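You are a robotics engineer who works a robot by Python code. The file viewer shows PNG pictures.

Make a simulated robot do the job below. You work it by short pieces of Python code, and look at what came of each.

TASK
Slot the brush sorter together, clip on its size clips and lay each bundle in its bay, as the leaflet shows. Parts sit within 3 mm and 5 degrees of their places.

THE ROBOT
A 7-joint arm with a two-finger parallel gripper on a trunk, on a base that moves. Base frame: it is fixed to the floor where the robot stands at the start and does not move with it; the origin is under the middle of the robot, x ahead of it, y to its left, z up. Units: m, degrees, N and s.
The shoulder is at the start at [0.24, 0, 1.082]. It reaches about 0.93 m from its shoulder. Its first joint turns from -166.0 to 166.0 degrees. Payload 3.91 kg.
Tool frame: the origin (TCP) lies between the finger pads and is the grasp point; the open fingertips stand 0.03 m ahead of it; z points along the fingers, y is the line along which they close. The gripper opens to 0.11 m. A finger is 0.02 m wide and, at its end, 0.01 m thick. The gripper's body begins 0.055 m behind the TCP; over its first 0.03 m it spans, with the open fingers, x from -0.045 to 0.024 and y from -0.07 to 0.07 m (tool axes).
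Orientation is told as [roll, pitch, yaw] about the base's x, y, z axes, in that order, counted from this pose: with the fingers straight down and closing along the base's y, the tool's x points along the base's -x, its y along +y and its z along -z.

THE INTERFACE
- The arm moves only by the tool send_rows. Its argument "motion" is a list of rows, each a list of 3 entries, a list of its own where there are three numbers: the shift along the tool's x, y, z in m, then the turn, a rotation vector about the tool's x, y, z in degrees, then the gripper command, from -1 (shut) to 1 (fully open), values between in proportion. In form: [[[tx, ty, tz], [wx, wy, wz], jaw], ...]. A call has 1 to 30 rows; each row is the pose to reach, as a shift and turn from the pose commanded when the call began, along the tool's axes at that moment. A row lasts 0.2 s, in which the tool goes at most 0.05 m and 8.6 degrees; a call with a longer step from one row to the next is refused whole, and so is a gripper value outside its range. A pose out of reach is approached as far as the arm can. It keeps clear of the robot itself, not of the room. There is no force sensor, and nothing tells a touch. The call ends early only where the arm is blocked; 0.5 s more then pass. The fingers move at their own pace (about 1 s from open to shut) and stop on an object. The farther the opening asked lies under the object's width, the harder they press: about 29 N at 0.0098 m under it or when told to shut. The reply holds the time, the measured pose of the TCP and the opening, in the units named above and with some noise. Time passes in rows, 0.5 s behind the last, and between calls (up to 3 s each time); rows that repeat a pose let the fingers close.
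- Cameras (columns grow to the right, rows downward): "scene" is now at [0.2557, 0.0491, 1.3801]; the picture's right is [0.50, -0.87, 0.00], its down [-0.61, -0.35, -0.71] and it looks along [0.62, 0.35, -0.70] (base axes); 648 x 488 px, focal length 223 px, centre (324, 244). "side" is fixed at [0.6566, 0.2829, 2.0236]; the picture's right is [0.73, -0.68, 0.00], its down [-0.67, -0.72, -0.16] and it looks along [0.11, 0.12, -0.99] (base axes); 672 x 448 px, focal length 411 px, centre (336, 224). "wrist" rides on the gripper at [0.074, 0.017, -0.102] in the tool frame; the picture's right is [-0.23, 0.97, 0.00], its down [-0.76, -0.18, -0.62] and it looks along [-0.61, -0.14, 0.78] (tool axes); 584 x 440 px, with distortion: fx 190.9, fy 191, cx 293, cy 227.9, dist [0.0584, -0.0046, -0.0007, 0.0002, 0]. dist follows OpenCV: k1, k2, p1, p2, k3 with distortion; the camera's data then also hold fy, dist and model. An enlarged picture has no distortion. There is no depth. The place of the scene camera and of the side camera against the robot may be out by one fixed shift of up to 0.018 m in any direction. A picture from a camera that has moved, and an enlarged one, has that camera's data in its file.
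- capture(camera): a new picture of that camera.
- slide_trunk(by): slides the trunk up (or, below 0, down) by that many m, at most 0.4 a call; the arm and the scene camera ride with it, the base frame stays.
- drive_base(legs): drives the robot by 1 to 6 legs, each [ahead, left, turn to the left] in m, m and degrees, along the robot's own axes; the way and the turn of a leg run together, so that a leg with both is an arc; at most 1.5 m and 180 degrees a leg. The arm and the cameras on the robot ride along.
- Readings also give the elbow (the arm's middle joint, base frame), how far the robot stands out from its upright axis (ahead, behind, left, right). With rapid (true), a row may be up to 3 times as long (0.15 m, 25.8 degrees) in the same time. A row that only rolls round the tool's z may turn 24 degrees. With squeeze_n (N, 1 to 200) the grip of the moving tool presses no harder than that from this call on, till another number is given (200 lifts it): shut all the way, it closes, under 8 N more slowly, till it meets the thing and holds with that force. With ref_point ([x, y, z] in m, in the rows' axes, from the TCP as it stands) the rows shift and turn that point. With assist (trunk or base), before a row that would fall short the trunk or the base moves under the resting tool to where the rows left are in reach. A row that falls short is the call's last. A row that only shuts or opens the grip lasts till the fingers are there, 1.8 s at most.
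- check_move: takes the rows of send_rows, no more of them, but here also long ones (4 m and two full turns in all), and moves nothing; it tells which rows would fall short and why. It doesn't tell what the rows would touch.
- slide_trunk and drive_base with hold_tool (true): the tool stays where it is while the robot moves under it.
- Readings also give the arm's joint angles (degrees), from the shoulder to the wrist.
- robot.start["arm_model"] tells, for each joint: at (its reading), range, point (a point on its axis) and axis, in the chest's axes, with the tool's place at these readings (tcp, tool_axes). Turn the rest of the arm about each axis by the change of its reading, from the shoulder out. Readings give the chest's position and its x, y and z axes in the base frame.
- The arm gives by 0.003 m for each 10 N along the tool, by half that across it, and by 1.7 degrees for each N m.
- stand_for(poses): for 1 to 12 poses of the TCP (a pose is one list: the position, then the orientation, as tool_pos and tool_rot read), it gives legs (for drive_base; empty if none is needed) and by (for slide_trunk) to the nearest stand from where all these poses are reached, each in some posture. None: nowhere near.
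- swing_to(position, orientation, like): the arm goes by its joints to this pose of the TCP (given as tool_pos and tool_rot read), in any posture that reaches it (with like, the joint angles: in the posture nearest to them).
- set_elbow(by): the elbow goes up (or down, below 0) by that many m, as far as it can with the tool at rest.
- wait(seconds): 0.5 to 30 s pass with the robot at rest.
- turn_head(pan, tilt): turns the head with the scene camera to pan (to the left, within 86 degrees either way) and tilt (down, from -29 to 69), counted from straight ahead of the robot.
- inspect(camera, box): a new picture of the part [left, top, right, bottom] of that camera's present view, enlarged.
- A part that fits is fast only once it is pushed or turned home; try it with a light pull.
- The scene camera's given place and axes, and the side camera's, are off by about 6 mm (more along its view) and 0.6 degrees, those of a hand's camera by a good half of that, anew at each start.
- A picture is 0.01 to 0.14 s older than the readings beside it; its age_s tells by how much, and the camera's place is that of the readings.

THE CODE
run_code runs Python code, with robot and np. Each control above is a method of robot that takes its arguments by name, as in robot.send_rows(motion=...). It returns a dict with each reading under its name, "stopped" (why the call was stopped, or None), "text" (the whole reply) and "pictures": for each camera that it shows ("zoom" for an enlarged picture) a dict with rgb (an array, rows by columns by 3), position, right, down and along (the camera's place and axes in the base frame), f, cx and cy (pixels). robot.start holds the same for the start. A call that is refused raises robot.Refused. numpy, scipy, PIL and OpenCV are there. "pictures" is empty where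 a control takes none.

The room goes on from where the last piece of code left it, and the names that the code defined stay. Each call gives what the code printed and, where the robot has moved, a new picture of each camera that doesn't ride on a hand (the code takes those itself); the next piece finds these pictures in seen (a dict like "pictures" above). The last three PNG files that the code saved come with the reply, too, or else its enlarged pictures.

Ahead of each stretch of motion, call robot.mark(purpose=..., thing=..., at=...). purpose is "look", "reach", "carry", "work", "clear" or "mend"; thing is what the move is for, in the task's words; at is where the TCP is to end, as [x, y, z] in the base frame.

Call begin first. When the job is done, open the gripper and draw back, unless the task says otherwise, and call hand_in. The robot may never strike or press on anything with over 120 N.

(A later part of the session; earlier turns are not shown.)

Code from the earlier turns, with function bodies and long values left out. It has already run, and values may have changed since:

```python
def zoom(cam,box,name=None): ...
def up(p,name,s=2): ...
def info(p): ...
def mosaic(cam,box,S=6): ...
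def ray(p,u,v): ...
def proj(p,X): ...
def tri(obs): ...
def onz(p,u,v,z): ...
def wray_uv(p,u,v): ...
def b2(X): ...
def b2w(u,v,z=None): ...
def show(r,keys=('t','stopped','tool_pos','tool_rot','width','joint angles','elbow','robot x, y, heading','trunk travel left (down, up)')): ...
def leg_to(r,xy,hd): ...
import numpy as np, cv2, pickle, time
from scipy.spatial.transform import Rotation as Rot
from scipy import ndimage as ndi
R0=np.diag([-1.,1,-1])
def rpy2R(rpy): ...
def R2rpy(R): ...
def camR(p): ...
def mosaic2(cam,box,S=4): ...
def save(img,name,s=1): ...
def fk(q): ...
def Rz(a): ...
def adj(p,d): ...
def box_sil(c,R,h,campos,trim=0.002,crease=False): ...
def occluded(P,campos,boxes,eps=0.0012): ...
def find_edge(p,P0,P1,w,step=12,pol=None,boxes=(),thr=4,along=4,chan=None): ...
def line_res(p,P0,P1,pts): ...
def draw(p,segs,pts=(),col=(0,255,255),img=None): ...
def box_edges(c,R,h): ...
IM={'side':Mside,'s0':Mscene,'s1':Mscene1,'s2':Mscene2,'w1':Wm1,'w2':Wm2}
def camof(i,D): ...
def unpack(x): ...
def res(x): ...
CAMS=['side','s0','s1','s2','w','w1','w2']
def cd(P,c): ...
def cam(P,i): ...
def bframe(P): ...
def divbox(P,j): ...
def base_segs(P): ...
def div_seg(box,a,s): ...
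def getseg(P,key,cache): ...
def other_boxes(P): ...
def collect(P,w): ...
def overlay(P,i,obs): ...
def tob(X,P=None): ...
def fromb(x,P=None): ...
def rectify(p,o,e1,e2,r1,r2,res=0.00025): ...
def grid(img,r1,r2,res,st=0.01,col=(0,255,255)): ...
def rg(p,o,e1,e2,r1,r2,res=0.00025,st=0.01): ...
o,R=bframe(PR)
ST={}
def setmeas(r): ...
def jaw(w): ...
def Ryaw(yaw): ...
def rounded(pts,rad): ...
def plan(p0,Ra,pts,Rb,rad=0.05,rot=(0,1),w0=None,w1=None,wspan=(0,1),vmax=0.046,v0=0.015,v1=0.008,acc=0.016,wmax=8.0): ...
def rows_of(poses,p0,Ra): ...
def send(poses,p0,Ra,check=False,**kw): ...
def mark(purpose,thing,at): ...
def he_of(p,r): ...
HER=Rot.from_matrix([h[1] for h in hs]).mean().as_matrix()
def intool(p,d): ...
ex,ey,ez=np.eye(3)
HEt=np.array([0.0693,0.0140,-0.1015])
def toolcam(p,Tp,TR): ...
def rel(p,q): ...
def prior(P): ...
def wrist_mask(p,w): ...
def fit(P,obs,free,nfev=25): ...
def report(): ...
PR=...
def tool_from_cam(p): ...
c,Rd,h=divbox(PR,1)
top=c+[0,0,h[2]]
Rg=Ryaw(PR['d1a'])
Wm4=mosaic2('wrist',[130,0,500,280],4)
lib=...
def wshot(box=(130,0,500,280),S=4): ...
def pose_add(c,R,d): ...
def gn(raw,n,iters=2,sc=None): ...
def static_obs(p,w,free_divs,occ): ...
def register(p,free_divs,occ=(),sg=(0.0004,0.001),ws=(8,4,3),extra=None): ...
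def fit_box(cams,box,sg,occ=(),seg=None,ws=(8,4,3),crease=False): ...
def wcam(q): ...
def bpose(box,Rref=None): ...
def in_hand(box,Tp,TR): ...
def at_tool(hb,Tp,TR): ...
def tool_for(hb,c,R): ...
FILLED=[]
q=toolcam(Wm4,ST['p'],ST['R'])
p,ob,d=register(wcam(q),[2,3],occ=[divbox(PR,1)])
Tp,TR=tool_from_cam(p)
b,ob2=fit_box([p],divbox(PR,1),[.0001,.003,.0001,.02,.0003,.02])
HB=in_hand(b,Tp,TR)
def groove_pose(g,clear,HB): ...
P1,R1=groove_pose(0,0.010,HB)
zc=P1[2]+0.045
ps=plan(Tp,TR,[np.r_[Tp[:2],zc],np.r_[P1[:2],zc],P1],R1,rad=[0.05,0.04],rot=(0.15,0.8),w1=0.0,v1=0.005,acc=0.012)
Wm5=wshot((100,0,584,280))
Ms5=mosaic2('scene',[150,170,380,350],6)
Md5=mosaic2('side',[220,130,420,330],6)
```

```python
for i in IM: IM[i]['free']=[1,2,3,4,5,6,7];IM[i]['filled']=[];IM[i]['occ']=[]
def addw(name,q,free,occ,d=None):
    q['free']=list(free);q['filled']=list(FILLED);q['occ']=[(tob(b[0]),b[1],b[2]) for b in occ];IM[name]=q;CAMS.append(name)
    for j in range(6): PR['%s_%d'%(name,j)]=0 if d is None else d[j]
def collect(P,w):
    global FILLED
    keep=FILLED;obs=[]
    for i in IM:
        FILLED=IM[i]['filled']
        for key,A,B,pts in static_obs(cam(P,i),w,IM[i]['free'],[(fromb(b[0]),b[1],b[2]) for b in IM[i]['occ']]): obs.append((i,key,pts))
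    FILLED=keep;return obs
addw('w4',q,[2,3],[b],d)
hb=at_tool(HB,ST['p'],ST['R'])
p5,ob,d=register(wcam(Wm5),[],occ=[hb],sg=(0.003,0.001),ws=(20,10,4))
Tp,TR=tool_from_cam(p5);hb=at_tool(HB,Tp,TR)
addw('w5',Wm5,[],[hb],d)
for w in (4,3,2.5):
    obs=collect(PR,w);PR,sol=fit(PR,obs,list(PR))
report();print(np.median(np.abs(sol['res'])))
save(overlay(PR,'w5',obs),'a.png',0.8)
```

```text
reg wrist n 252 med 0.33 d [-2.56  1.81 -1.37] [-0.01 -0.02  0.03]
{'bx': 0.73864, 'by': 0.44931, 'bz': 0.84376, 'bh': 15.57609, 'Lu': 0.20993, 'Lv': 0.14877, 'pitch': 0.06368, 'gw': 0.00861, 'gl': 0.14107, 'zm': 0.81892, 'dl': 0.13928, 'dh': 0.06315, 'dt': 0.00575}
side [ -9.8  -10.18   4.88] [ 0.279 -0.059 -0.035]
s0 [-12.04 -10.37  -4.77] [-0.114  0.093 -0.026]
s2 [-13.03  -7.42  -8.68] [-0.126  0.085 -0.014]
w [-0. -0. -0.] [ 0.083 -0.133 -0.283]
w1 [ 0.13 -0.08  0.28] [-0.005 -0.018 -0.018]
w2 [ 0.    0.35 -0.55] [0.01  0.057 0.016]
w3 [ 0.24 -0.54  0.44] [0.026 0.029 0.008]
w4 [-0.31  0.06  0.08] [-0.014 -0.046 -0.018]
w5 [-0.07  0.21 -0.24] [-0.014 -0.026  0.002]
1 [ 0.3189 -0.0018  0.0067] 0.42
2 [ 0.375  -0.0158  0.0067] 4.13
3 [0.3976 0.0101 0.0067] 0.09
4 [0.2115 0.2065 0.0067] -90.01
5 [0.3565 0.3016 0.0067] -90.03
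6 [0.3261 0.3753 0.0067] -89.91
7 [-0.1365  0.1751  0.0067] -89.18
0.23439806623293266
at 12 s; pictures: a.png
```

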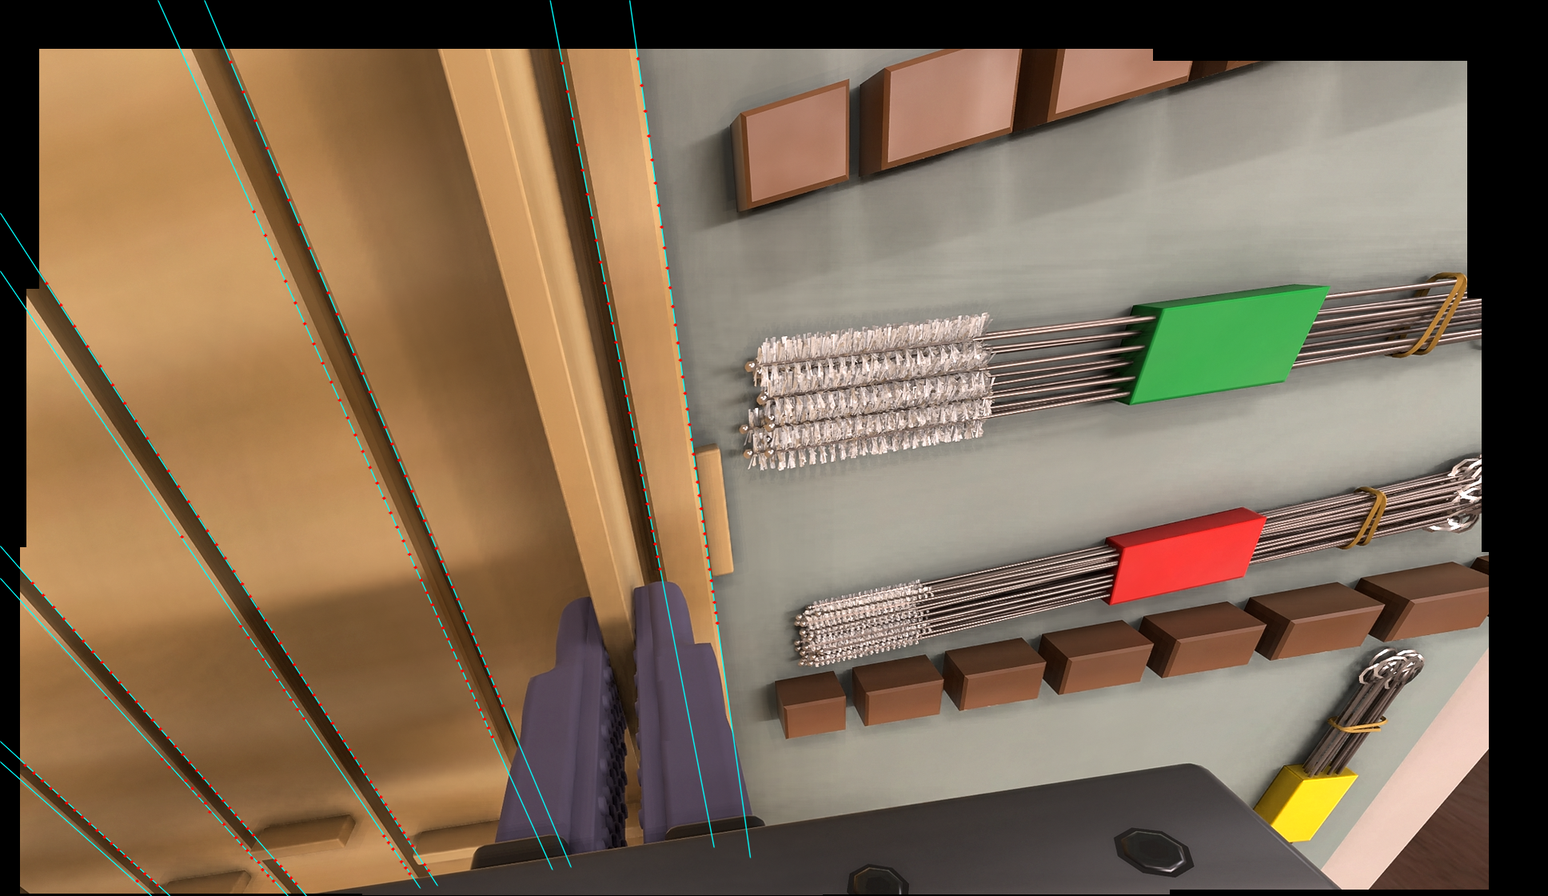

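```python
PR['ga']=0.0011;PR['gc']=0.0027
def base_segs(P):
    o,R=bframe(P);S={};w=lambda *x:o+R@np.array(x)
    for g in range(7):
        u=(g-3)*P['pitch']
        for s in(-1,1):
            S['g',g,s]=(w(u+s*P['gw']/2,-0.135,0),w(u+s*P['gw']/2,0.135,0),-s*R[:,0])
            a=u+s*(P['gw']/2-P['ga'])
            S['gi',g,s]=(w(a,-0.133,-P['gc']),w(a,0.133,-P['gc']),-s*R[:,0])
            S['ge',g,s]=(w(u-0.0025,s*P['gl'],0),w(u+0.0025,s*P['gl'],0),-s*R[:,1])
    for s in(-1,1):
        S['bu',s]=(w(s*P['Lu'],-0.145,0),w(s*P['Lu'],0.145,0),None)
        S['bv',s]=(w(-0.16,s*P['Lv'],0),w(0.16,s*P['Lv'],0),None)
    return S
def stop_boxes():
    o,R=bframe(PR);return [(fromb([(i-2.5)*PR['pitch'],v,0.005]),R,np.array([0.024,0.005,0.007])) for i,v in enumerate((0.105,0.103,0.085,0.11))]
def static_obs(p,w,free_divs,occ):
    out=[];bx={j:divbox(PR,j) for j in free_divs};o,R=bframe(PR);l=R.T@(p['position']-o)
    allb=list(bx.values())+list(occ)+stop_boxes()
    for key,(A,B,pol) in base_segs(PR).items():
        if key[0][0]=='g' and key[1] in FILLED: continue
        if key[0] in('g','gi'):
            t=(l[0]-(key[1]-3)*PR['pitch'])/l[2]*key[2]      # >0: this side is the nearer one
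            tc=PR['ga']/PR['gc']
            if key[0]=='gi' and (t>tc or t<-1.9): continue
            if key[0]=='g' and t<=tc:
                if p.get('cam')!='wrist' or w>4.5: continue
                A2,B2=base_segs(PR)['gi',key[1],key[2]][:2]
                n1=np.cross(A-p['position'],B-p['position']);n2=np.cross(A2-p['position'],B2-p['position'])
                if np.linalg.norm(np.cross(n1,n2))/np.linalg.norm(n1)/np.linalg.norm(n2)*p['f']<w+3: continue
        if key[0]=='bu' and l[0]*key[1]>PR['Lu']: continue
        if key[0]=='bv' and l[1]*key[1]>PR['Lv']: continue
        if key[0]=='ge' and l[1]*key[2]<PR['gl']: continue
        pts=find_edge(p,A,B,w,step=20 if key[0]!='ge' else 4,pol=pol,boxes=allb)
        if len(pts): out.append((key,A,B,pts))
    for j,b in bx.items():
        for a,s in box_sil(*b,p['position']):
            if a==1 and s[2]>0: continue
            A,B=div_seg(b,a,s)
            pts=find_edge(p,A,B,w,step=20 if a==0 else 8,boxes=[x for x in allb if x is not b]+other_boxes(PR))
            if len(pts): out.append((('d',j,a,tuple(s)),A,B,pts))
    return out
for w in (4,3,2.5,2.5):
    obs=collect(PR,w);PR,sol=fit(PR,obs,list(PR))
report();print(np.median(np.abs(sol['res'])))
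for i in IM:
    e=np.concatenate([line_res(cam(PR,i),*getseg(PR,key,{}),pts) for ii,key,pts in obs if ii==i]);print(i,len(e),np.median(np.abs(e)).round(2),np.percentile(np.abs(e),90).round(2))
save(overlay(PR,'w5',obs)[:,:1100],'a.png',1)
```

```text
{'bx': 0.73846, 'by': 0.44971, 'bz': 0.844, 'bh': 15.64931, 'Lu': 0.20982, 'Lv': 0.14869, 'pitch': 0.06375, 'gw': 0.00903, 'gl': 0.14124, 'zm': 0.81891, 'dl': 0.1393, 'dh': 0.06317, 'dt': 0.00579, 'ga': 0.0007, 'gc': 0.00237}
side [-11.   -11.19   5.16] [ 0.241 -0.019 -0.087]
s0 [-10.69  -9.83  -4.87] [-0.069 -0.023 -0.037]
s2 [-12.84  -7.24  -8.87] [-0.109  0.025 -0.052]
w [-0. -0. -0.] [ 0.075 -0.041 -0.301]
w1 [ 0.03 -0.1   0.31] [-0.004 -0.03  -0.026]
w2 [-0.09  0.36 -0.5 ] [0.008 0.067 0.026]
w3 [ 0.33 -0.57  0.42] [0.044 0.006 0.006]
w4 [-0.24  0.09  0.02] [-0.027 -0.021 -0.023]
w5 [-0.04  0.2  -0.25] [-0.019 -0.024  0.007]
1 [ 0.319  -0.002   0.0065] 0.4
2 [ 0.3751 -0.016   0.0065] 4.11
3 [0.3976 0.0099 0.0065] 0.07
4 [0.2116 0.2064 0.0065] -90.03
5 [0.3566 0.3015 0.0065] -90.05
6 [0.3263 0.3752 0.0065] -89.92
7 [-0.1366  0.1752  0.0065] -89.2
0.21781397412553868
side 837 0.21 0.72
s0 507 0.22 1.09
s2 733 0.21 1.41
w1 553 0.2 1.15
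w2 672 0.2 1.07
w3 521 0.33 1.43
w4 281 0.13 0.32
w5 395 0.37 1.9
at 12 s; pictures: a.png
```

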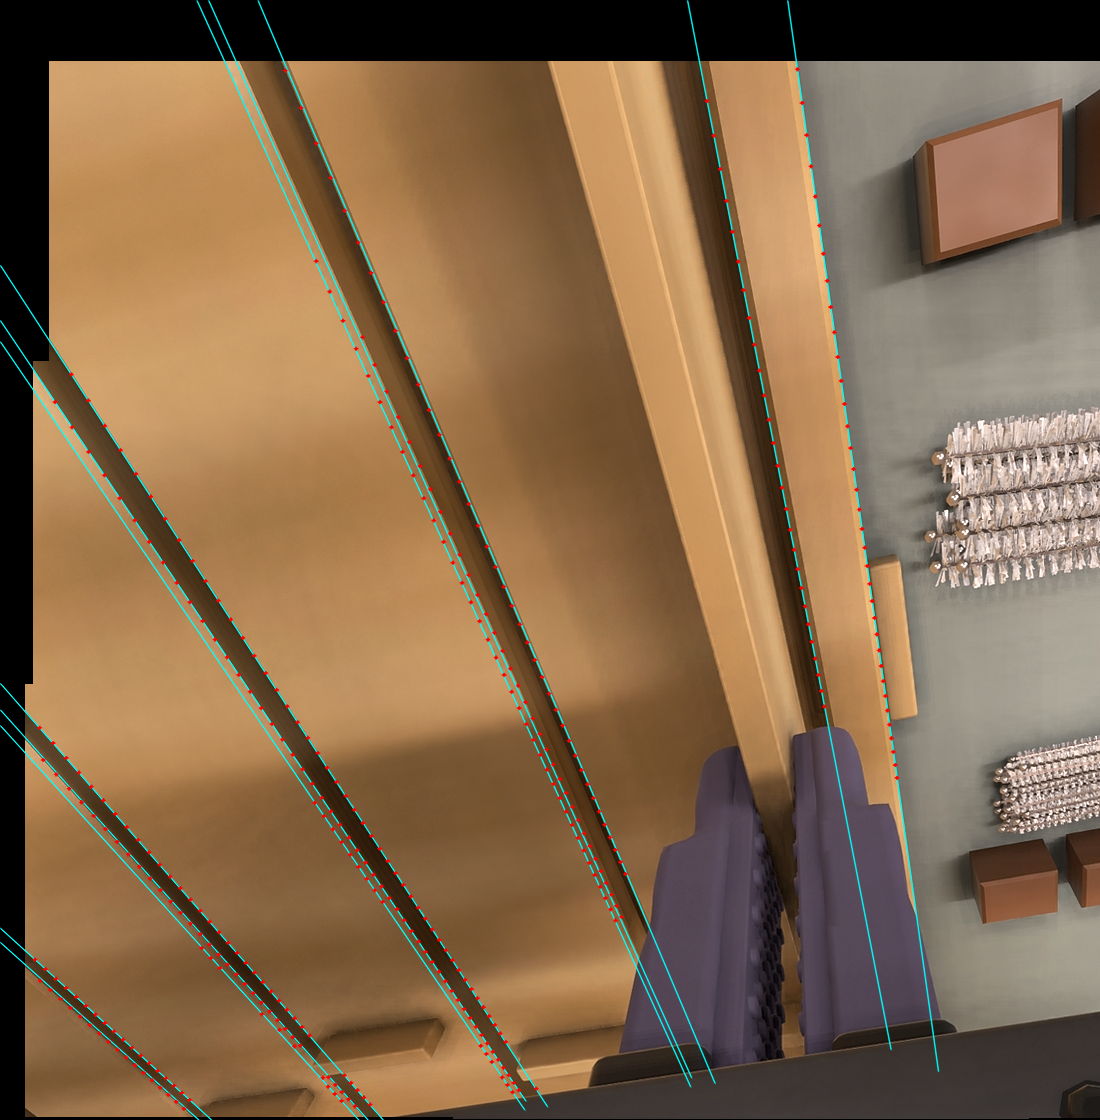

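```python
import matplotlib;matplotlib.use('Agg');import matplotlib.pyplot as plt
o,R=bframe(PR)
cases=[('w5',0,(-0.1,-0.04)),('w5',1,(-0.05,0.02)),('w5',2,(-0.02,0.05)),('w4',6,(-0.04,0.02)),('w3',6,(-0.06,0.0)),('w3',5,(0.05,0.1)),('w2',6,(0.02,0.1)),('w2',4,(0.03,0.1)),('s2',5,(-0.05,0.05))]
fig,ax=plt.subplots(3,3,figsize=(16,10))
for a,(i,g,vr) in zip(ax.ravel(),cases):
    p=cam(PR,i);u=(g-3)*PR['pitch'];im=rectify(p,fromb([u,0,0]),R[:,0],R[:,1],(-0.008,0.008),vr,0.00005).astype(float).mean((0,2))
    l=tob(p['position']);t=(l[0]-u)/l[2];a.plot(np.linspace(-8,8,len(im)),im);a.set_title('%s g%d tan=%.3f'%(i,g,t));a.set_xticks(np.arange(-8,9));a.grid()
plt.tight_layout();plt.savefig('a.png',dpi=90)
```

```text
Traceback (most recent call last):
  File "code30", line 2, in <module>
    import matplotlib;matplotlib.use('Agg');import matplotlib.pyplot as plt
    ^^^^^^^^^^^^^^^^^
ModuleNotFoundError: No module named 'matplotlib'
at 12 s; pictures: none, as the robot has not moved
```

```python
o,R=bframe(PR)
cases=[('w5',0,(-0.1,-0.04)),('w5',1,(-0.05,0.02)),('w5',2,(-0.02,0.05)),('w4',6,(-0.04,0.02)),('w3',6,(-0.06,0.0)),('w3',5,(0.05,0.1)),('w2',6,(0.02,0.1)),('w2',4,(0.03,0.1)),('s2',5,(-0.05,0.05))]
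rows=[]
for (i,g,vr) in cases:
    p=cam(PR,i);u=(g-3)*PR['pitch'];im=rectify(p,fromb([u,0,0]),R[:,0],R[:,1],(-0.008,0.008),vr,0.00005).astype(float).mean(0)
    l=tob(p['position']);t=(l[0]-u)/l[2]
    gr=np.gradient(ndi.gaussian_filter1d(im.mean(1),1.5));x=np.linspace(-8,8,len(im)+1)[:-1]+0.025
    pk=[j for j in range(1,len(gr)-1) if abs(gr[j])>0.6 and abs(gr[j])>=abs(gr[j-1]) and abs(gr[j])>abs(gr[j+1])]
    print(i,g,'tan %.3f'%t,[(round(x[j],2),round(gr[j],1)) for j in pk])
    s=cv2.resize(np.repeat(im[None],20,0).astype(np.uint8),None,fx=3,fy=3)
    for m in range(-8,9): cv2.line(s,(int((m+8)*60),0),(int((m+8)*60),10 if m else 25),(0,255,255),1)
    rows.append(s)
save(np.vstack(rows),'a.png')
```

```text
w5 0 tan -0.058 [(np.float64(-5.67), np.float64(1.7)), (np.float64(-5.32), np.float64(-12.3)), (np.float64(-4.97), np.float64(1.3)), (np.float64(-4.22), np.float64(1.3)), (np.float64(-3.87), np.float64(-9.8)), (np.float64(-3.52), np.float64(1.0)), (np.float64(-3.28), np.float64(1.0)), (np.float64(-2.02), np.float64(0.9)), (np.float64(-0.82), np.float64(1.1)), (np.float64(1.78), np.float64(5.8)), (np.float64(2.52), np.float64(2.2)), (np.float64(3.23), np.float64(1.2)), (np.float64(5.68), np.float64(-0.7)), (np.float64(6.88), np.float64(-0.7))]
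w5 1 tan -0.423 [(np.float64(-5.07), np.float64(-3.9)), (np.float64(-4.62), np.float64(1.9)), (np.float64(-4.17), np.float64(-9.8)), (np.float64(-3.72), np.float64(1.5)), (np.float64(-2.82), np.float64(2.4)), (np.float64(0.52), np.float64(0.7)), (np.float64(1.83), np.float64(-0.8)), (np.float64(2.28), np.float64(5.4)), (np.float64(2.68), np.float64(-0.7)), (np.float64(4.43), np.float64(2.2))]
w5 2 tan -0.788 [(np.float64(-4.52), np.float64(-8.0)), (np.float64(-3.98), np.float64(1.1)), (np.float64(-3.28), np.float64(0.8)), (np.float64(1.37), np.float64(-0.7)), (np.float64(1.88), np.float64(6.4)), (np.float64(2.38), np.float64(-1.1)), (np.float64(4.58), np.float64(0.9))]
w4 6 tan 0.802 [(np.float64(-4.92), np.float64(1.5)), (np.float64(-4.62), np.float64(-8.3)), (np.float64(-4.27), np.float64(1.1)), (np.float64(-2.22), np.float64(0.8)), (np.float64(-1.87), np.float64(-6.5)), (np.float64(-1.52), np.float64(0.7)), (np.float64(1.43), np.float64(-0.7)), (np.float64(2.98), np.float64(-0.9)), (np.float64(3.58), np.float64(-1.0)), (np.float64(4.18), np.float64(-1.7)), (np.float64(4.53), np.float64(21.7)), (np.float64(4.88), np.float64(-3.9))]
w3 6 tan 0.571 [(np.float64(-4.88), np.float64(1.5)), (np.float64(-4.52), np.float64(-10.7)), (np.float64(-4.12), np.float64(1.1)), (np.float64(-2.52), np.float64(0.7)), (np.float64(-2.12), np.float64(-5.9)), (np.float64(0.83), np.float64(-0.7)), (np.float64(2.13), np.float64(-0.7)), (np.float64(3.88), np.float64(-2.0)), (np.float64(4.28), np.float64(19.6)), (np.float64(4.68), np.float64(-2.3))]
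w3 5 tan 0.894 [(np.float64(-5.17), np.float64(1.5)), (np.float64(-4.67), np.float64(-8.1)), (np.float64(-4.17), np.float64(1.0)), (np.float64(-2.32), np.float64(0.8)), (np.float64(-1.82), np.float64(-5.4)), (np.float64(-1.32), np.float64(0.9)), (np.float64(-0.52), np.float64(-1.1)), (np.float64(2.43), np.float64(-1.7)), (np.float64(4.03), np.float64(-1.7)), (np.float64(4.58), np.float64(17.5)), (np.float64(5.08), np.float64(-4.3))]
w2 6 tan 0.296 [(np.float64(-4.62), np.float64(1.0)), (np.float64(-4.07), np.float64(-7.5)), (np.float64(-3.52), np.float64(1.0)), (np.float64(-2.12), np.float64(-3.3)), (np.float64(-0.17), np.float64(-0.7)), (np.float64(1.52), np.float64(-3.8)), (np.float64(2.08), np.float64(0.6)), (np.float64(3.63), np.float64(-1.0)), (np.float64(4.28), np.float64(13.3)), (np.float64(4.83), np.float64(-2.3)), (np.float64(5.43), np.float64(1.4))]
w2 4 tan 0.691 [(np.float64(-4.92), np.float64(1.5)), (np.float64(-4.42), np.float64(-8.9)), (np.float64(-3.87), np.float64(1.2)), (np.float64(-1.87), np.float64(-3.9)), (np.float64(-0.67), np.float64(-0.8)), (np.float64(1.68), np.float64(-1.0)), (np.float64(3.18), np.float64(-1.0)), (np.float64(3.98), np.float64(-1.5)), (np.float64(4.58), np.float64(14.0))]
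s2 5 tan -0.025 [(np.float64(-4.42), np.float64(1.2)), (np.float64(-3.82), np.float64(-6.9)), (np.float64(-2.98), np.float64(1.4)), (np.float64(-2.32), np.float64(-6.3)), (np.float64(2.92), np.float64(-0.7)), (np.float64(3.83), np.float64(8.0)), (np.float64(4.63), np.float64(-0.9))]
at 12 s; pictures: a.png
```

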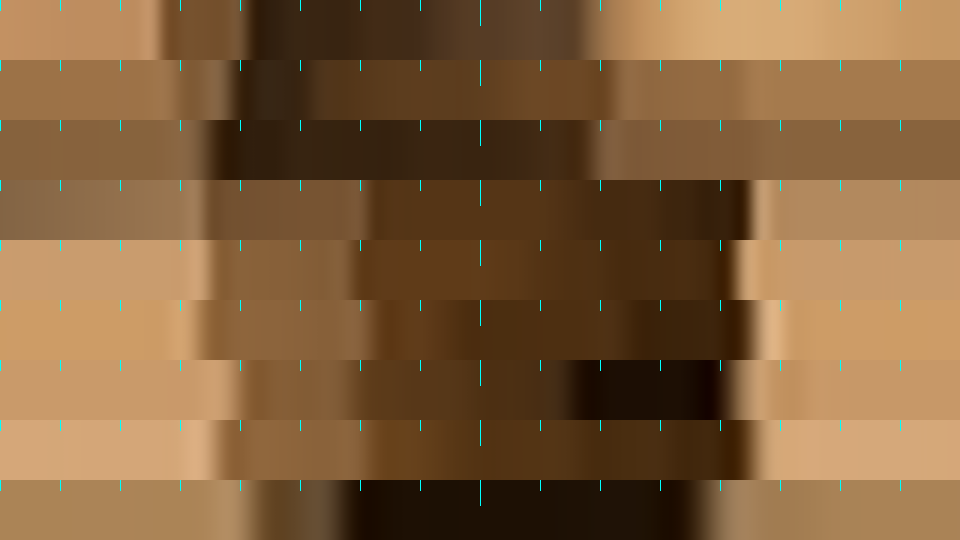

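```python
src=open('lib2.py').read()
src=src.replace("thr=4,along=4,chan=None):","thr=4,along=4,chan=None,ratio=False):")
src=src.replace("    sc=sc[:,7:-7];s=s[7:-7];i=sc.argmax(1);k=np.arange(len(c))\n","""    sc=sc[:,7:-7];s=s[7:-7];i=sc.argmax(1);k=np.arange(len(c))
    if ratio:
        pk=np.zeros(sc.shape,bool);pk[:,1:-1]=(sc[:,1:-1]>=sc[:,:-2])&(sc[:,1:-1]>sc[:,2:])
        I=ndi.gaussian_filter1d(pr.mean(2),3.2,axis=1)[:,7:-7];i=np.where(pk,sc/(I+5)**1.5,-1).argmax(1)
""")
exec(src);open('lib2.py','w').write(src)
PR.update(ga=0.0014,gc=0.0016,gw=0.0093)
def static_obs(p,w,free_divs,occ):
    out=[];bx={j:divbox(PR,j) for j in free_divs};o,R=bframe(PR);l=R.T@(p['position']-o)
    allb=list(bx.values())+list(occ)+stop_boxes()
    for key,(A,B,pol) in base_segs(PR).items():
        if key[0][0]=='g' and key[1] in FILLED: continue
        if key[0] in('g','gi'):
            t=(l[0]-(key[1]-3)*PR['pitch'])/l[2]*key[2];tc=PR['ga']/PR['gc']
            if key[0]=='gi' and (t>tc or t<-1.9): continue
            if key[0]=='g' and t<=tc: continue
        if key[0]=='bu' and l[0]*key[1]>PR['Lu']: continue
        if key[0]=='bv' and l[1]*key[1]>PR['Lv']: continue
        if key[0]=='ge' and l[1]*key[2]<PR['gl']: continue
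        pts=find_edge(p,A,B,w,step=20 if key[0]!='ge' else 4,pol=pol,boxes=allb,ratio=key[0]=='gi')
        if len(pts): out.append((key,A,B,pts))
    for j,b in bx.items():
        for a,s in box_sil(*b,p['position']):
            if a==1 and s[2]>0: continue
            A,B=div_seg(b,a,s)
            pts=find_edge(p,A,B,w,step=20 if a==0 else 8,boxes=[x for x in allb if x is not b]+other_boxes(PR))
            if len(pts): out.append((('d',j,a,tuple(s)),A,B,pts))
    return out
def gfit(ws=(8,4,3)):
    global PR,obs,sol
    for w in ws:
        obs=collect(PR,w);PR,sol=fit(PR,obs,[n for n in PR if n!='ga'])
    report()
    for i in IM:
        e=np.concatenate([line_res(cam(PR,i),*getseg(PR,key,{}),pts) for ii,key,pts in obs if ii==i]);print(i,len(e),np.median(np.abs(e)).round(2),np.percentile(np.abs(e),90).round(2),end=' | ')
gfit((8,5,3,3))
save(overlay(PR,'w5',obs)[:,:1100],'a.png',1)
```

```text
{'bx': 0.73859, 'by': 0.44961, 'bz': 0.84419, 'bh': 15.62129, 'Lu': 0.20955, 'Lv': 0.14905, 'pitch': 0.06391, 'gw': 0.00921, 'gl': 0.14134, 'zm': 0.81868, 'dl': 0.1396, 'dh': 0.06324, 'dt': 0.0058, 'ga': 0.0014, 'gc': 0.0014}
side [ -9.34 -10.19   1.89] [ 0.317 -0.119 -0.061]
s0 [-11.78 -10.5   -6.11] [-0.104  0.027 -0.022]
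s2 [-13.32  -7.82  -9.88] [-0.129  0.034 -0.022]
w [-0. -0.  0.] [ 0.039 -0.068 -0.287]
w1 [ 0.11 -0.05  0.14] [ 0.006 -0.023 -0.006]
w2 [-0.01  0.54 -0.67] [0.002 0.075 0.035]
w3 [ 0.32 -0.63  0.51] [ 0.033  0.016 -0.004]
w4 [-0.26  0.01  0.11] [-0.015 -0.028 -0.02 ]
w5 [-0.18  0.13 -0.1 ] [-0.024 -0.042 -0.014]
1 [ 0.319  -0.0017  0.0061] 0.41
2 [ 0.3751 -0.0157  0.0061] 4.11
3 [0.3977 0.0101 0.0061] 0.06
4 [0.2112 0.2071 0.0061] -90.05
5 [0.3566 0.3024 0.0061] -90.07
6 [0.3262 0.3763 0.0061] -89.95
7 [-0.1377  0.1758  0.0061] -89.2
side 874 0.09 0.39 | s0 507 0.11 0.43 | s2 795 0.1 0.69 | w1 568 0.09 0.22 | w2 723 0.13 0.44 | w3 422 0.15 0.4 | w4 229 0.08 0.23 | w5 344 0.09 0.31 |
at 12 s; pictures: a.png
```

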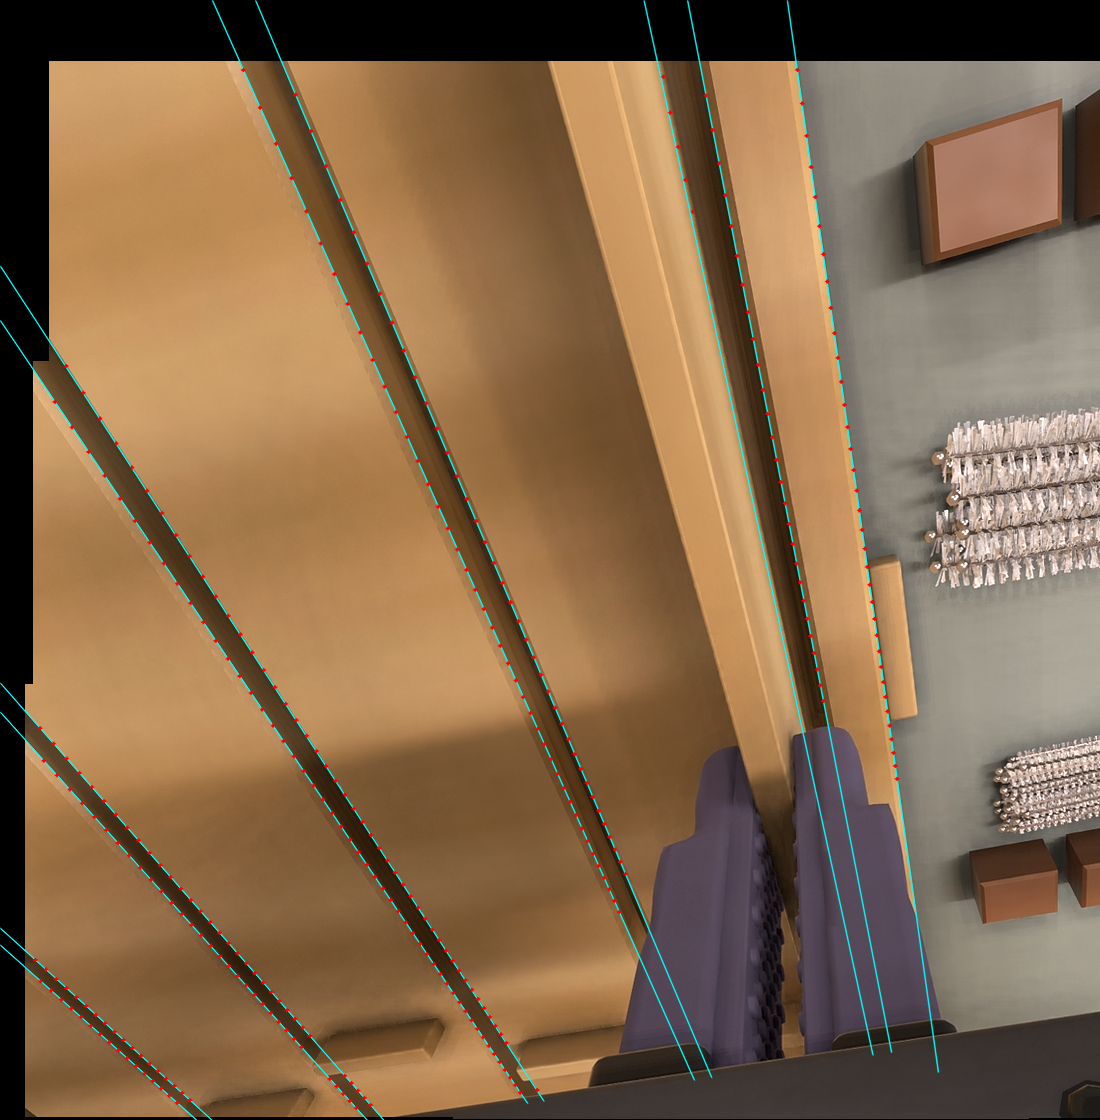

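```python
p4=cam(PR,'w4');Tp4,TR4=tool_from_cam(p4)
b,ob2=fit_box([p4],divbox(PR,1),[.0001,.003,.0001,.02,.0003,.02])
HB=in_hand(b,Tp4,TR4);print(HB[0],Rot.from_matrix(HB[1]@R0.T).as_rotvec(degrees=True))
def fixedcam(m,name):
    q=dict(m);ref=cam(PR,name)
    for k_ in('position','right','down','along'): q[k_]=ref[k_]
    return q
def hand_boxes(Tp,TR,w):
    return [(Tp+TR@np.array([0,0,-0.012]),TR,np.array([0.012,w/2+0.017,0.04])),(Tp+TR@np.array([-0.01,0,-0.08]),TR,np.array([0.038,0.073,0.033])),(Tp+TR@np.array([0,0,-0.17]),TR,np.array([0.06,0.06,0.09])),(Tp+TR@np.array([0.08,0.017,-0.11]),TR,np.array([0.025,0.025,0.025]))]
p5=cam(PR,'w5');Tp,TR=tool_from_cam(p5);hb=at_tool(HB,Tp,TR);print('pred',bpose(hb))
hbx=hand_boxes(Tp,TR,ST['w'])
ps5,ob,d=register(fixedcam(Ms5,'s2'),[7],occ=[hb]+hbx,sg=(0.002,0.002),ws=(4,3))
pd5,ob,d=register(fixedcam(Md5,'side'),[],occ=[hb]+hbx,sg=(0.0002,0.0002),ws=(3,))
b,ob2=fit_box([p5,ps5,pd5],hb,[.001,.001,.001,.01,.01,.01],occ=hbx,ws=(4,3))
print(bpose(b));HB2=in_hand(b,Tp,TR);print(HB2[0],Rot.from_matrix(HB2[1]@R0.T).as_rotvec(degrees=True))
def showfit(cams,b,ob2,names,seg=None,pad=60,sc=1):
    seg=seg or div_seg
    for ci,(p,nm) in enumerate(zip(cams,names)):
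        if not nm: continue
        im=draw(p,[seg(b,a,s) for c_,a,s,_ in ob2 if c_==ci],[o_[3] for o_ in ob2 if o_[0]==ci])
        uv=proj(p,np.array([e[0] for e in box_edges(*b)]+[e[1] for e in box_edges(*b)]));lo=np.maximum(uv.min(0)-pad,0).astype(int);hi=(uv.max(0)+pad).astype(int)
        save(im[lo[1]:hi[1],lo[0]:hi[0]],nm,sc)
showfit([p5,ps5,pd5],b,ob2,['a.png','b.png','c.png'])
```

```text
box n 65 med 0.07 d [-0.    2.07  0.  ] [0.67 0.   0.02] sd [0.03 0.03 0.03] [0.02 0.01 0.03]
[-0.002   0.0006  0.0333] [-0.3334 -0.3132 -0.0223]
pred (array([-187.05,    0.07,   39.16]), array([ 0.04, -0.13,  0.2 ]))
 reg scene n 346 med 0.1 d [ 0.03 -0.47 -0.5 ] [-0.01 -0.    0.02]
 reg side n 268 med 0.13 d [ 0.   -0.    0.01] [ 0.  0. -0.]
 box n 145 med 0.24 d [ 0.76  0.03 -0.33] [-0.01  0.12  0.01] sd [0.05 0.03 0.11] [0.03 0.08 0.02]
(array([-187.08,    0.83,   38.83]), array([-0.07, -0.14,  0.21]))
[-0.0028  0.0006  0.0337] [-0.322  -0.1958 -0.0303]
at 12 s; pictures: a.png, b.png, c.png
```

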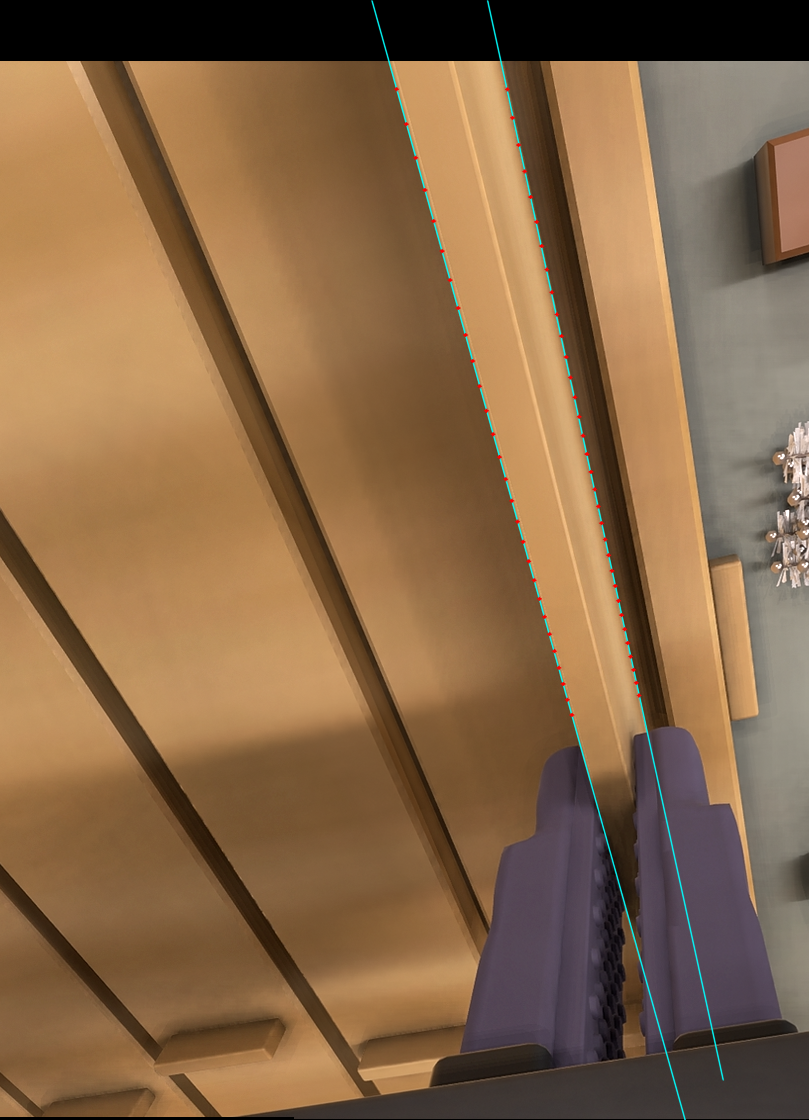

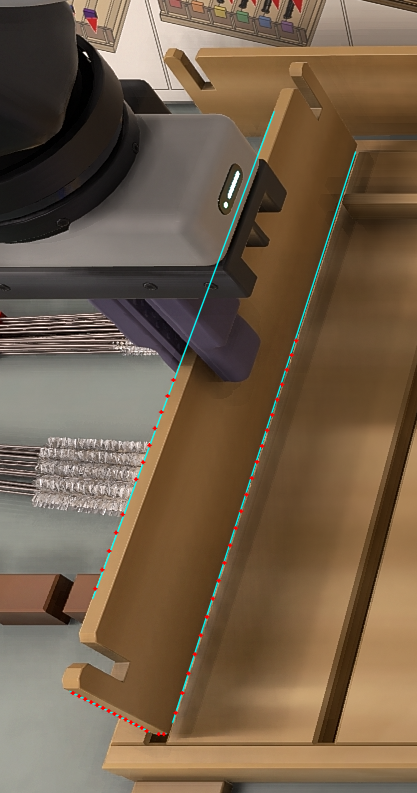

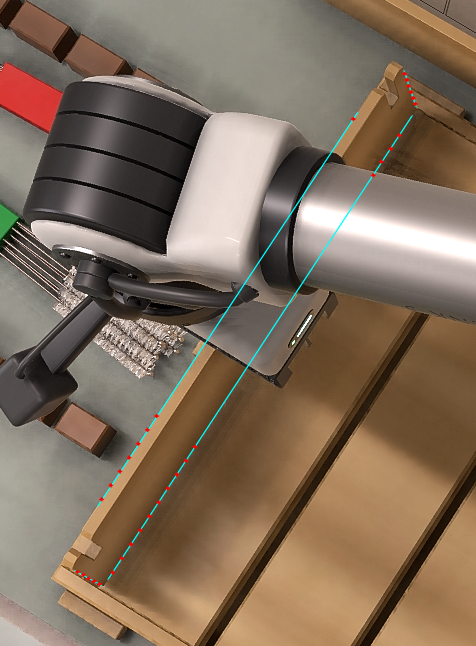

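```python
HB=HB2
P1,R1=groove_pose(0,0.002,HB)
ps=plan(Tp,TR,[P1],R1,w1=0.0,v0=0.003,v1=0.002,acc=0.003);print(len(ps))
mark('carry','first divider',P1-[0,0,0.016])
r=send(ps,Tp,TR)
def measure_div(HB,free=(),occ=(),fixed=True,sg=[.001,.001,.001,.01,.01,.01],show=None):
    W=wshot((100,0,500,280));hb=at_tool(HB,ST['p'],ST['R'])
    p,ob,d=register(wcam(W),[j for j in free],occ=[hb]+list(occ),sg=(0.0006,0.001),ws=(8,4,3))
    Tp,TR=tool_from_cam(p);hb=at_tool(HB,Tp,TR);hbx=hand_boxes(Tp,TR,ST['w']);cams=[p]
    if fixed:
        cs=np.array([e[0] for e in box_edges(*hb)]+[e[1] for e in box_edges(*hb)])
        ms=mosaic2('scene',[170,180,380,350],6);md=mosaic2('side',[225,140,420,330],6)
        a,_,_=register(fixedcam(ms,'s2'),[],occ=[hb]+hbx+list(occ)+arm_boxes(),sg=(0.001,0.001),ws=(4,3))
        cams+=[a,fixedcam(md,'side')]
    b,ob2=fit_box(cams,hb,sg,occ=hbx+list(occ)+arm_boxes(),ws=(4,3))
    H2=in_hand(b,Tp,TR);print(' pose',*bpose(b),'in hand',(H2[0]*1e3).round(2),Rot.from_matrix(H2[1]@HB[1].T).as_rotvec(degrees=True).round(2))
    if show: showfit(cams,b,ob2,show)
    ST['W']=W;ST['Wd']=d;ST['cams']=cams
    return Tp,TR,H2,b
def arm_boxes():
    r=ST['r'];ch=np.array(r['chest position']);A=np.array(r['chest axes']).T
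    pts=fk(r['joint angles'])[2]@A.T+ch;out=[]
    for a,b in((pts[1],pts[3]),(pts[3],pts[5])):
        x=(b-a)/np.linalg.norm(b-a);y=np.cross([0,0,1],x);y/=np.linalg.norm(y)
        out.append(((a+b)/2,np.stack([x,y,np.cross(x,y)],1),np.array([np.linalg.norm(b-a)/2+0.04,0.055,0.05])))
    return out
Tp,TR,HB,b=measure_div(HB,show=['a.png',None,None])
```

```text
2
t 13.2 tcp [-0.1914 -0.0006  0.0674] rot [-0.4, 0.3, 15.3] w 0.0048 err mm [-0.1  2.1  0.1] deg [-0.1  -0.08 -0.29] q [10.7, 106.3, -94.3, 118.8, -77.2, 78.8, -73.6] elb [0.16 0.07 0.34] trunk 0.085
 reg wrist n 327 med 0.08 d [ 0.01  0.6  -0.76] [-0.03 -0.03 -0.02]
 reg scene n 218 med 0.08 d [-0.03 -0.31 -0.32] [ 0.   -0.    0.02]
 box n 129 med 0.08 d [ 0.12 -0.05  0.33] [-0.17  0.05 -0.01] sd [0.06 0.03 0.1 ] [0.02 0.08 0.02]
 pose [-191.65    2.2    35.08] [-0.11 -0.33 -0.33] in hand [-2.89  0.59 33.32] [0.17 0.05 0.01]
at 13 s; pictures: scene, side, a.png
```

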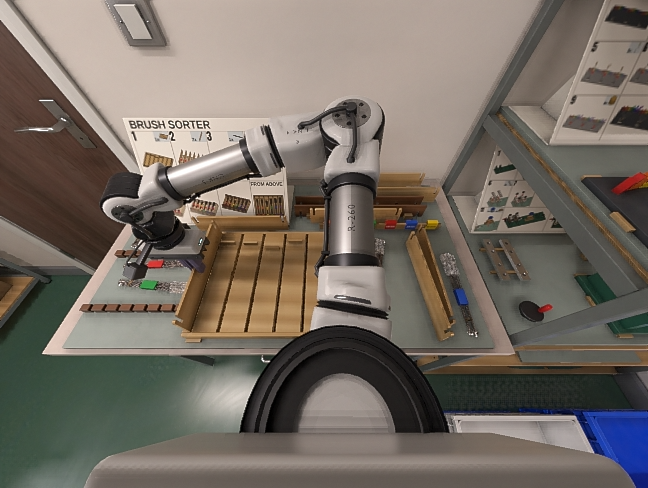

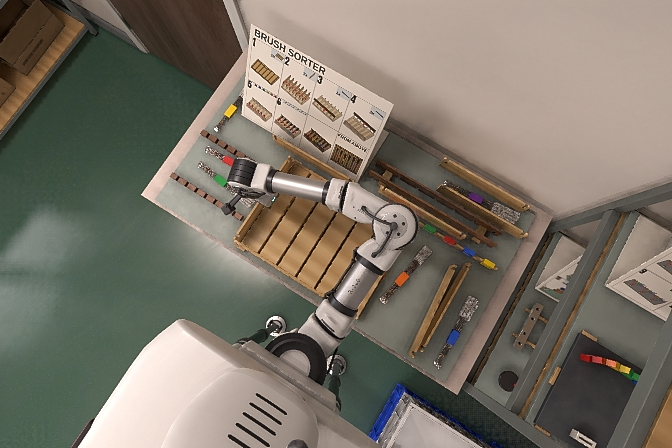

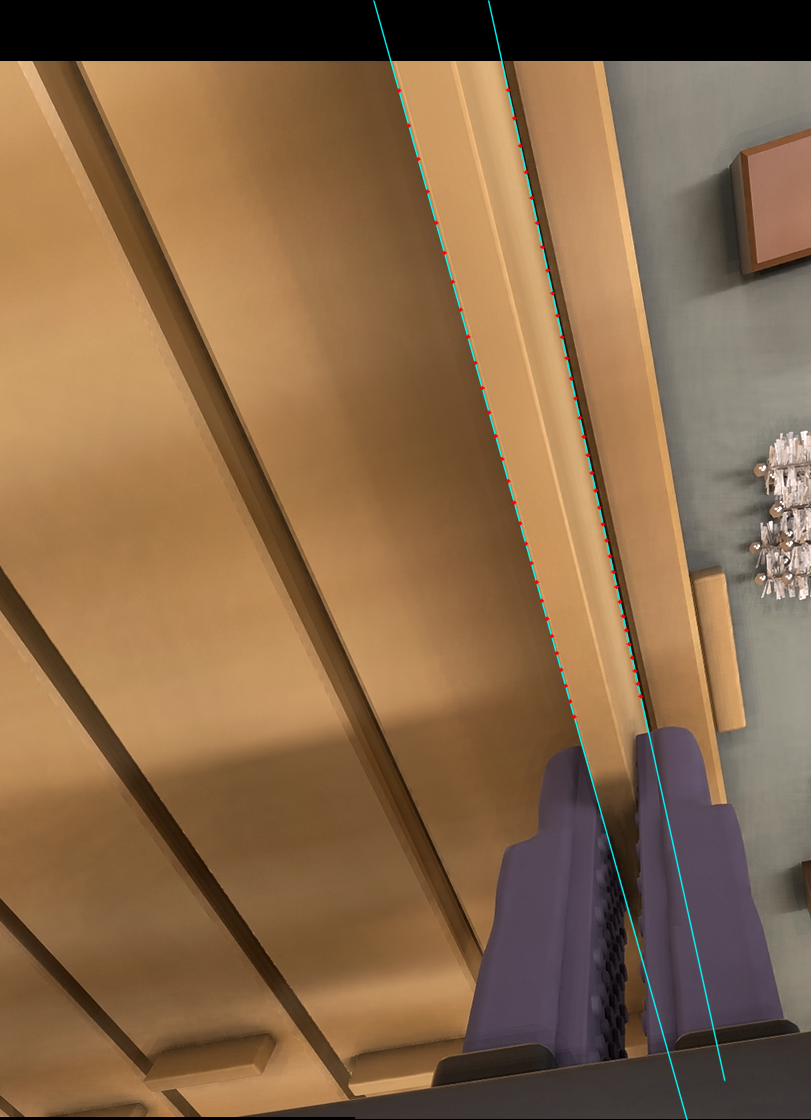

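```python
def div_target(g,v,clear,pitch,HB,du=0):
    o,R=bframe(PR);Rt=R@Rz(90)
    if (Rt@HB[1].T@ex)@R[:,1]>0: Rt=R@Rz(-90)
    Rt=Rot.from_rotvec(R[:,0]*np.radians(pitch)).as_matrix()@Rt
    return tool_for(HB,fromb([(g-3)*PR['pitch']+du,v,clear+PR['dh']/2]),Rt)
seq=[(0.002,0.0025,0.8),(0.0015,0.0008,1.4),(0.0,0.0,1.4),(-0.0016,-0.0003,1.3),(-0.0016,-0.002,0.8),(-0.0014,-0.004,0.3),(-0.0012,-0.006,0)]
ps=[(*div_target(0,v,c,ph,HB),0.0) for v,c,ph in seq]
mark('carry','first divider',ps[-1][0])
r=send(ps,Tp,TR)
Tp,TR,HB,b=measure_div(HB,show=['a.png','b.png',None])
```

```text
t 14.9 tcp [-0.1923 -0.0015  0.0604] rot [0.0, -0.4, 15.6] w 0.0048 err mm [-1.1  2.5  1.5] deg [ 0.55  0.16 -0.  ] q [10.5, 105.9, -95.3, 119.5, -78.9, 77.9, -72.9] elb [0.15 0.07 0.33] trunk 0.085
 reg wrist n 288 med 0.16 d [-0.9  -0.17  0.54] [-0.07 -0.09  0.01]
 reg scene n 217 med 0.08 d [ 0.09 -0.41 -0.39] [-0.   -0.    0.03]
 box n 110 med 0.16 d [-0.27 -0.3  -0.02] [-0.5   0.14 -0.01] sd [0.06 0.04 0.15] [0.02 0.11 0.03]
 pose [-191.36    1.47   26.64] [ 0.42 -0.47 -0.07] in hand [-2.62  0.29 33.35] [0.5  0.14 0.01]
at 15 s; pictures: scene, side, a.png, b.png
```

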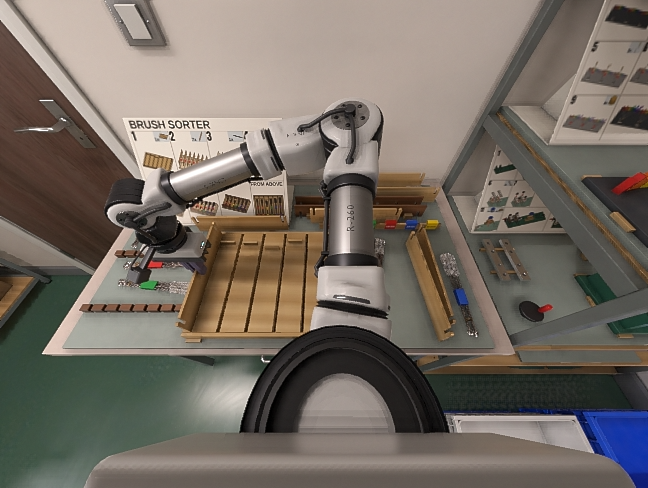

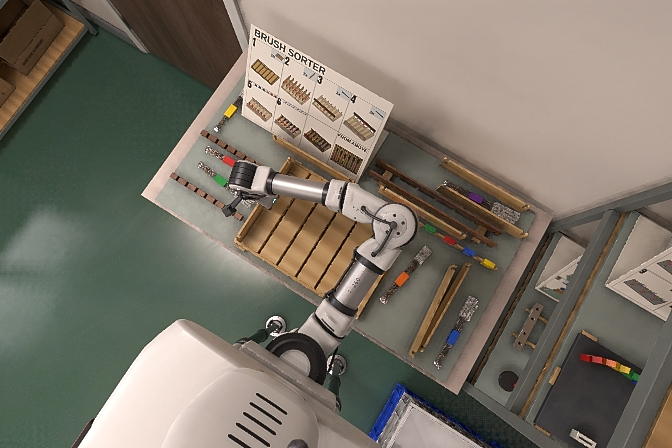

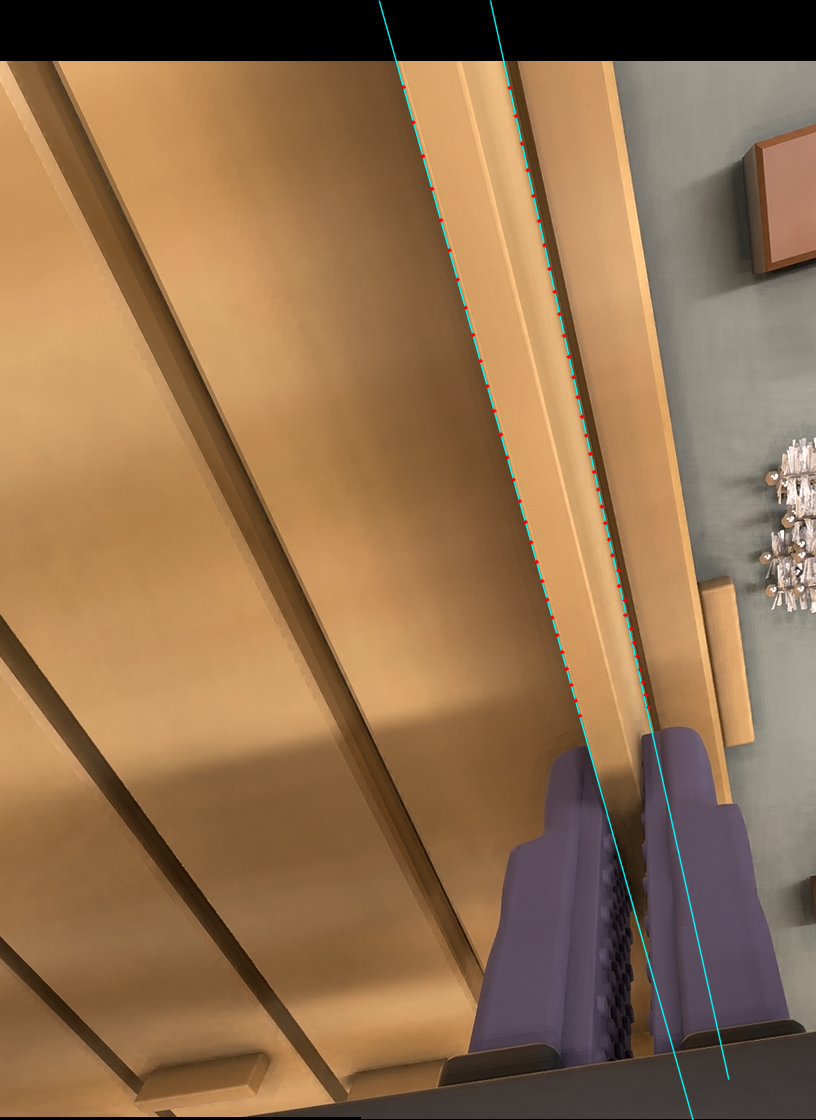

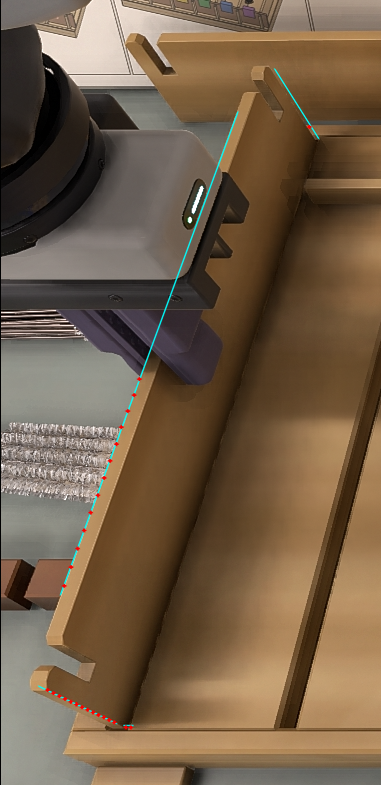

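```python
seq=[(0.001,-0.008,0.2),(0.0003,-0.011,0.0),(0,-0.014,-0.1),(0,-0.016,-0.1),(0,-0.0175,-0.1)]
HBs=(np.array([HB[0][0],0.0006,HB[0][2]]),HB2[1],HB[2])
def rel_from(b,Tp,TR,v,clear,pitch):
    o,R=bframe(PR);pb=tob(b[0]);cur=bpose(b)[1][0]
    dR=Rot.from_rotvec(R[:,0]*np.radians(pitch-cur)).as_matrix()
    c=fromb([pb[0],v,clear+PR['dh']/2]);return c+dR@(Tp-b[0]),dR@TR
ps=[(*rel_from(b,Tp,TR,v,c,ph),0.0) for v,c,ph in seq]
mark('work','first divider',ps[-1][0])
r=send(ps,Tp,TR)
def div_seg_in(box,a,s):
    c,R,h=box;s=np.array(s)
    if s[2]<0 and a!=2: return None
    A,B=div_seg(box,a,s)
    if a==2: A=A+R[:,2]*0.016
    return A,B
W=wshot((100,0,500,280));hb=at_tool(HB,ST['p'],ST['R'])
p,ob,d=register(wcam(W),[],occ=[hb],sg=(0.0006,0.001));Tp,TR=tool_from_cam(p);hb=at_tool(HB,Tp,TR);print(bpose(hb))
ms=mosaic2('scene',[170,180,380,350],6);save(ms,'a.png')
```

```text
t 16.1 tcp [-0.1928 -0.0016  0.0507] rot [0.0, 0.3, 15.5] w 0.0048 err mm [-1.6  0.9  3.2] deg [-0.19  0.13 -0.04] q [10.4, 105.0, -96.3, 119.2, -79.5, 77.3, -73.1] elb [0.15 0.07 0.33] trunk 0.085
 reg wrist n 273 med 0.1 d [-1.24  0.46 -0.12] [-0.05 -0.08  0.04]
(array([-191.53,    0.89,   17.81]), array([-0.23, -0.42, -0.19]))
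at 16 s; pictures: scene, side, a.png
```

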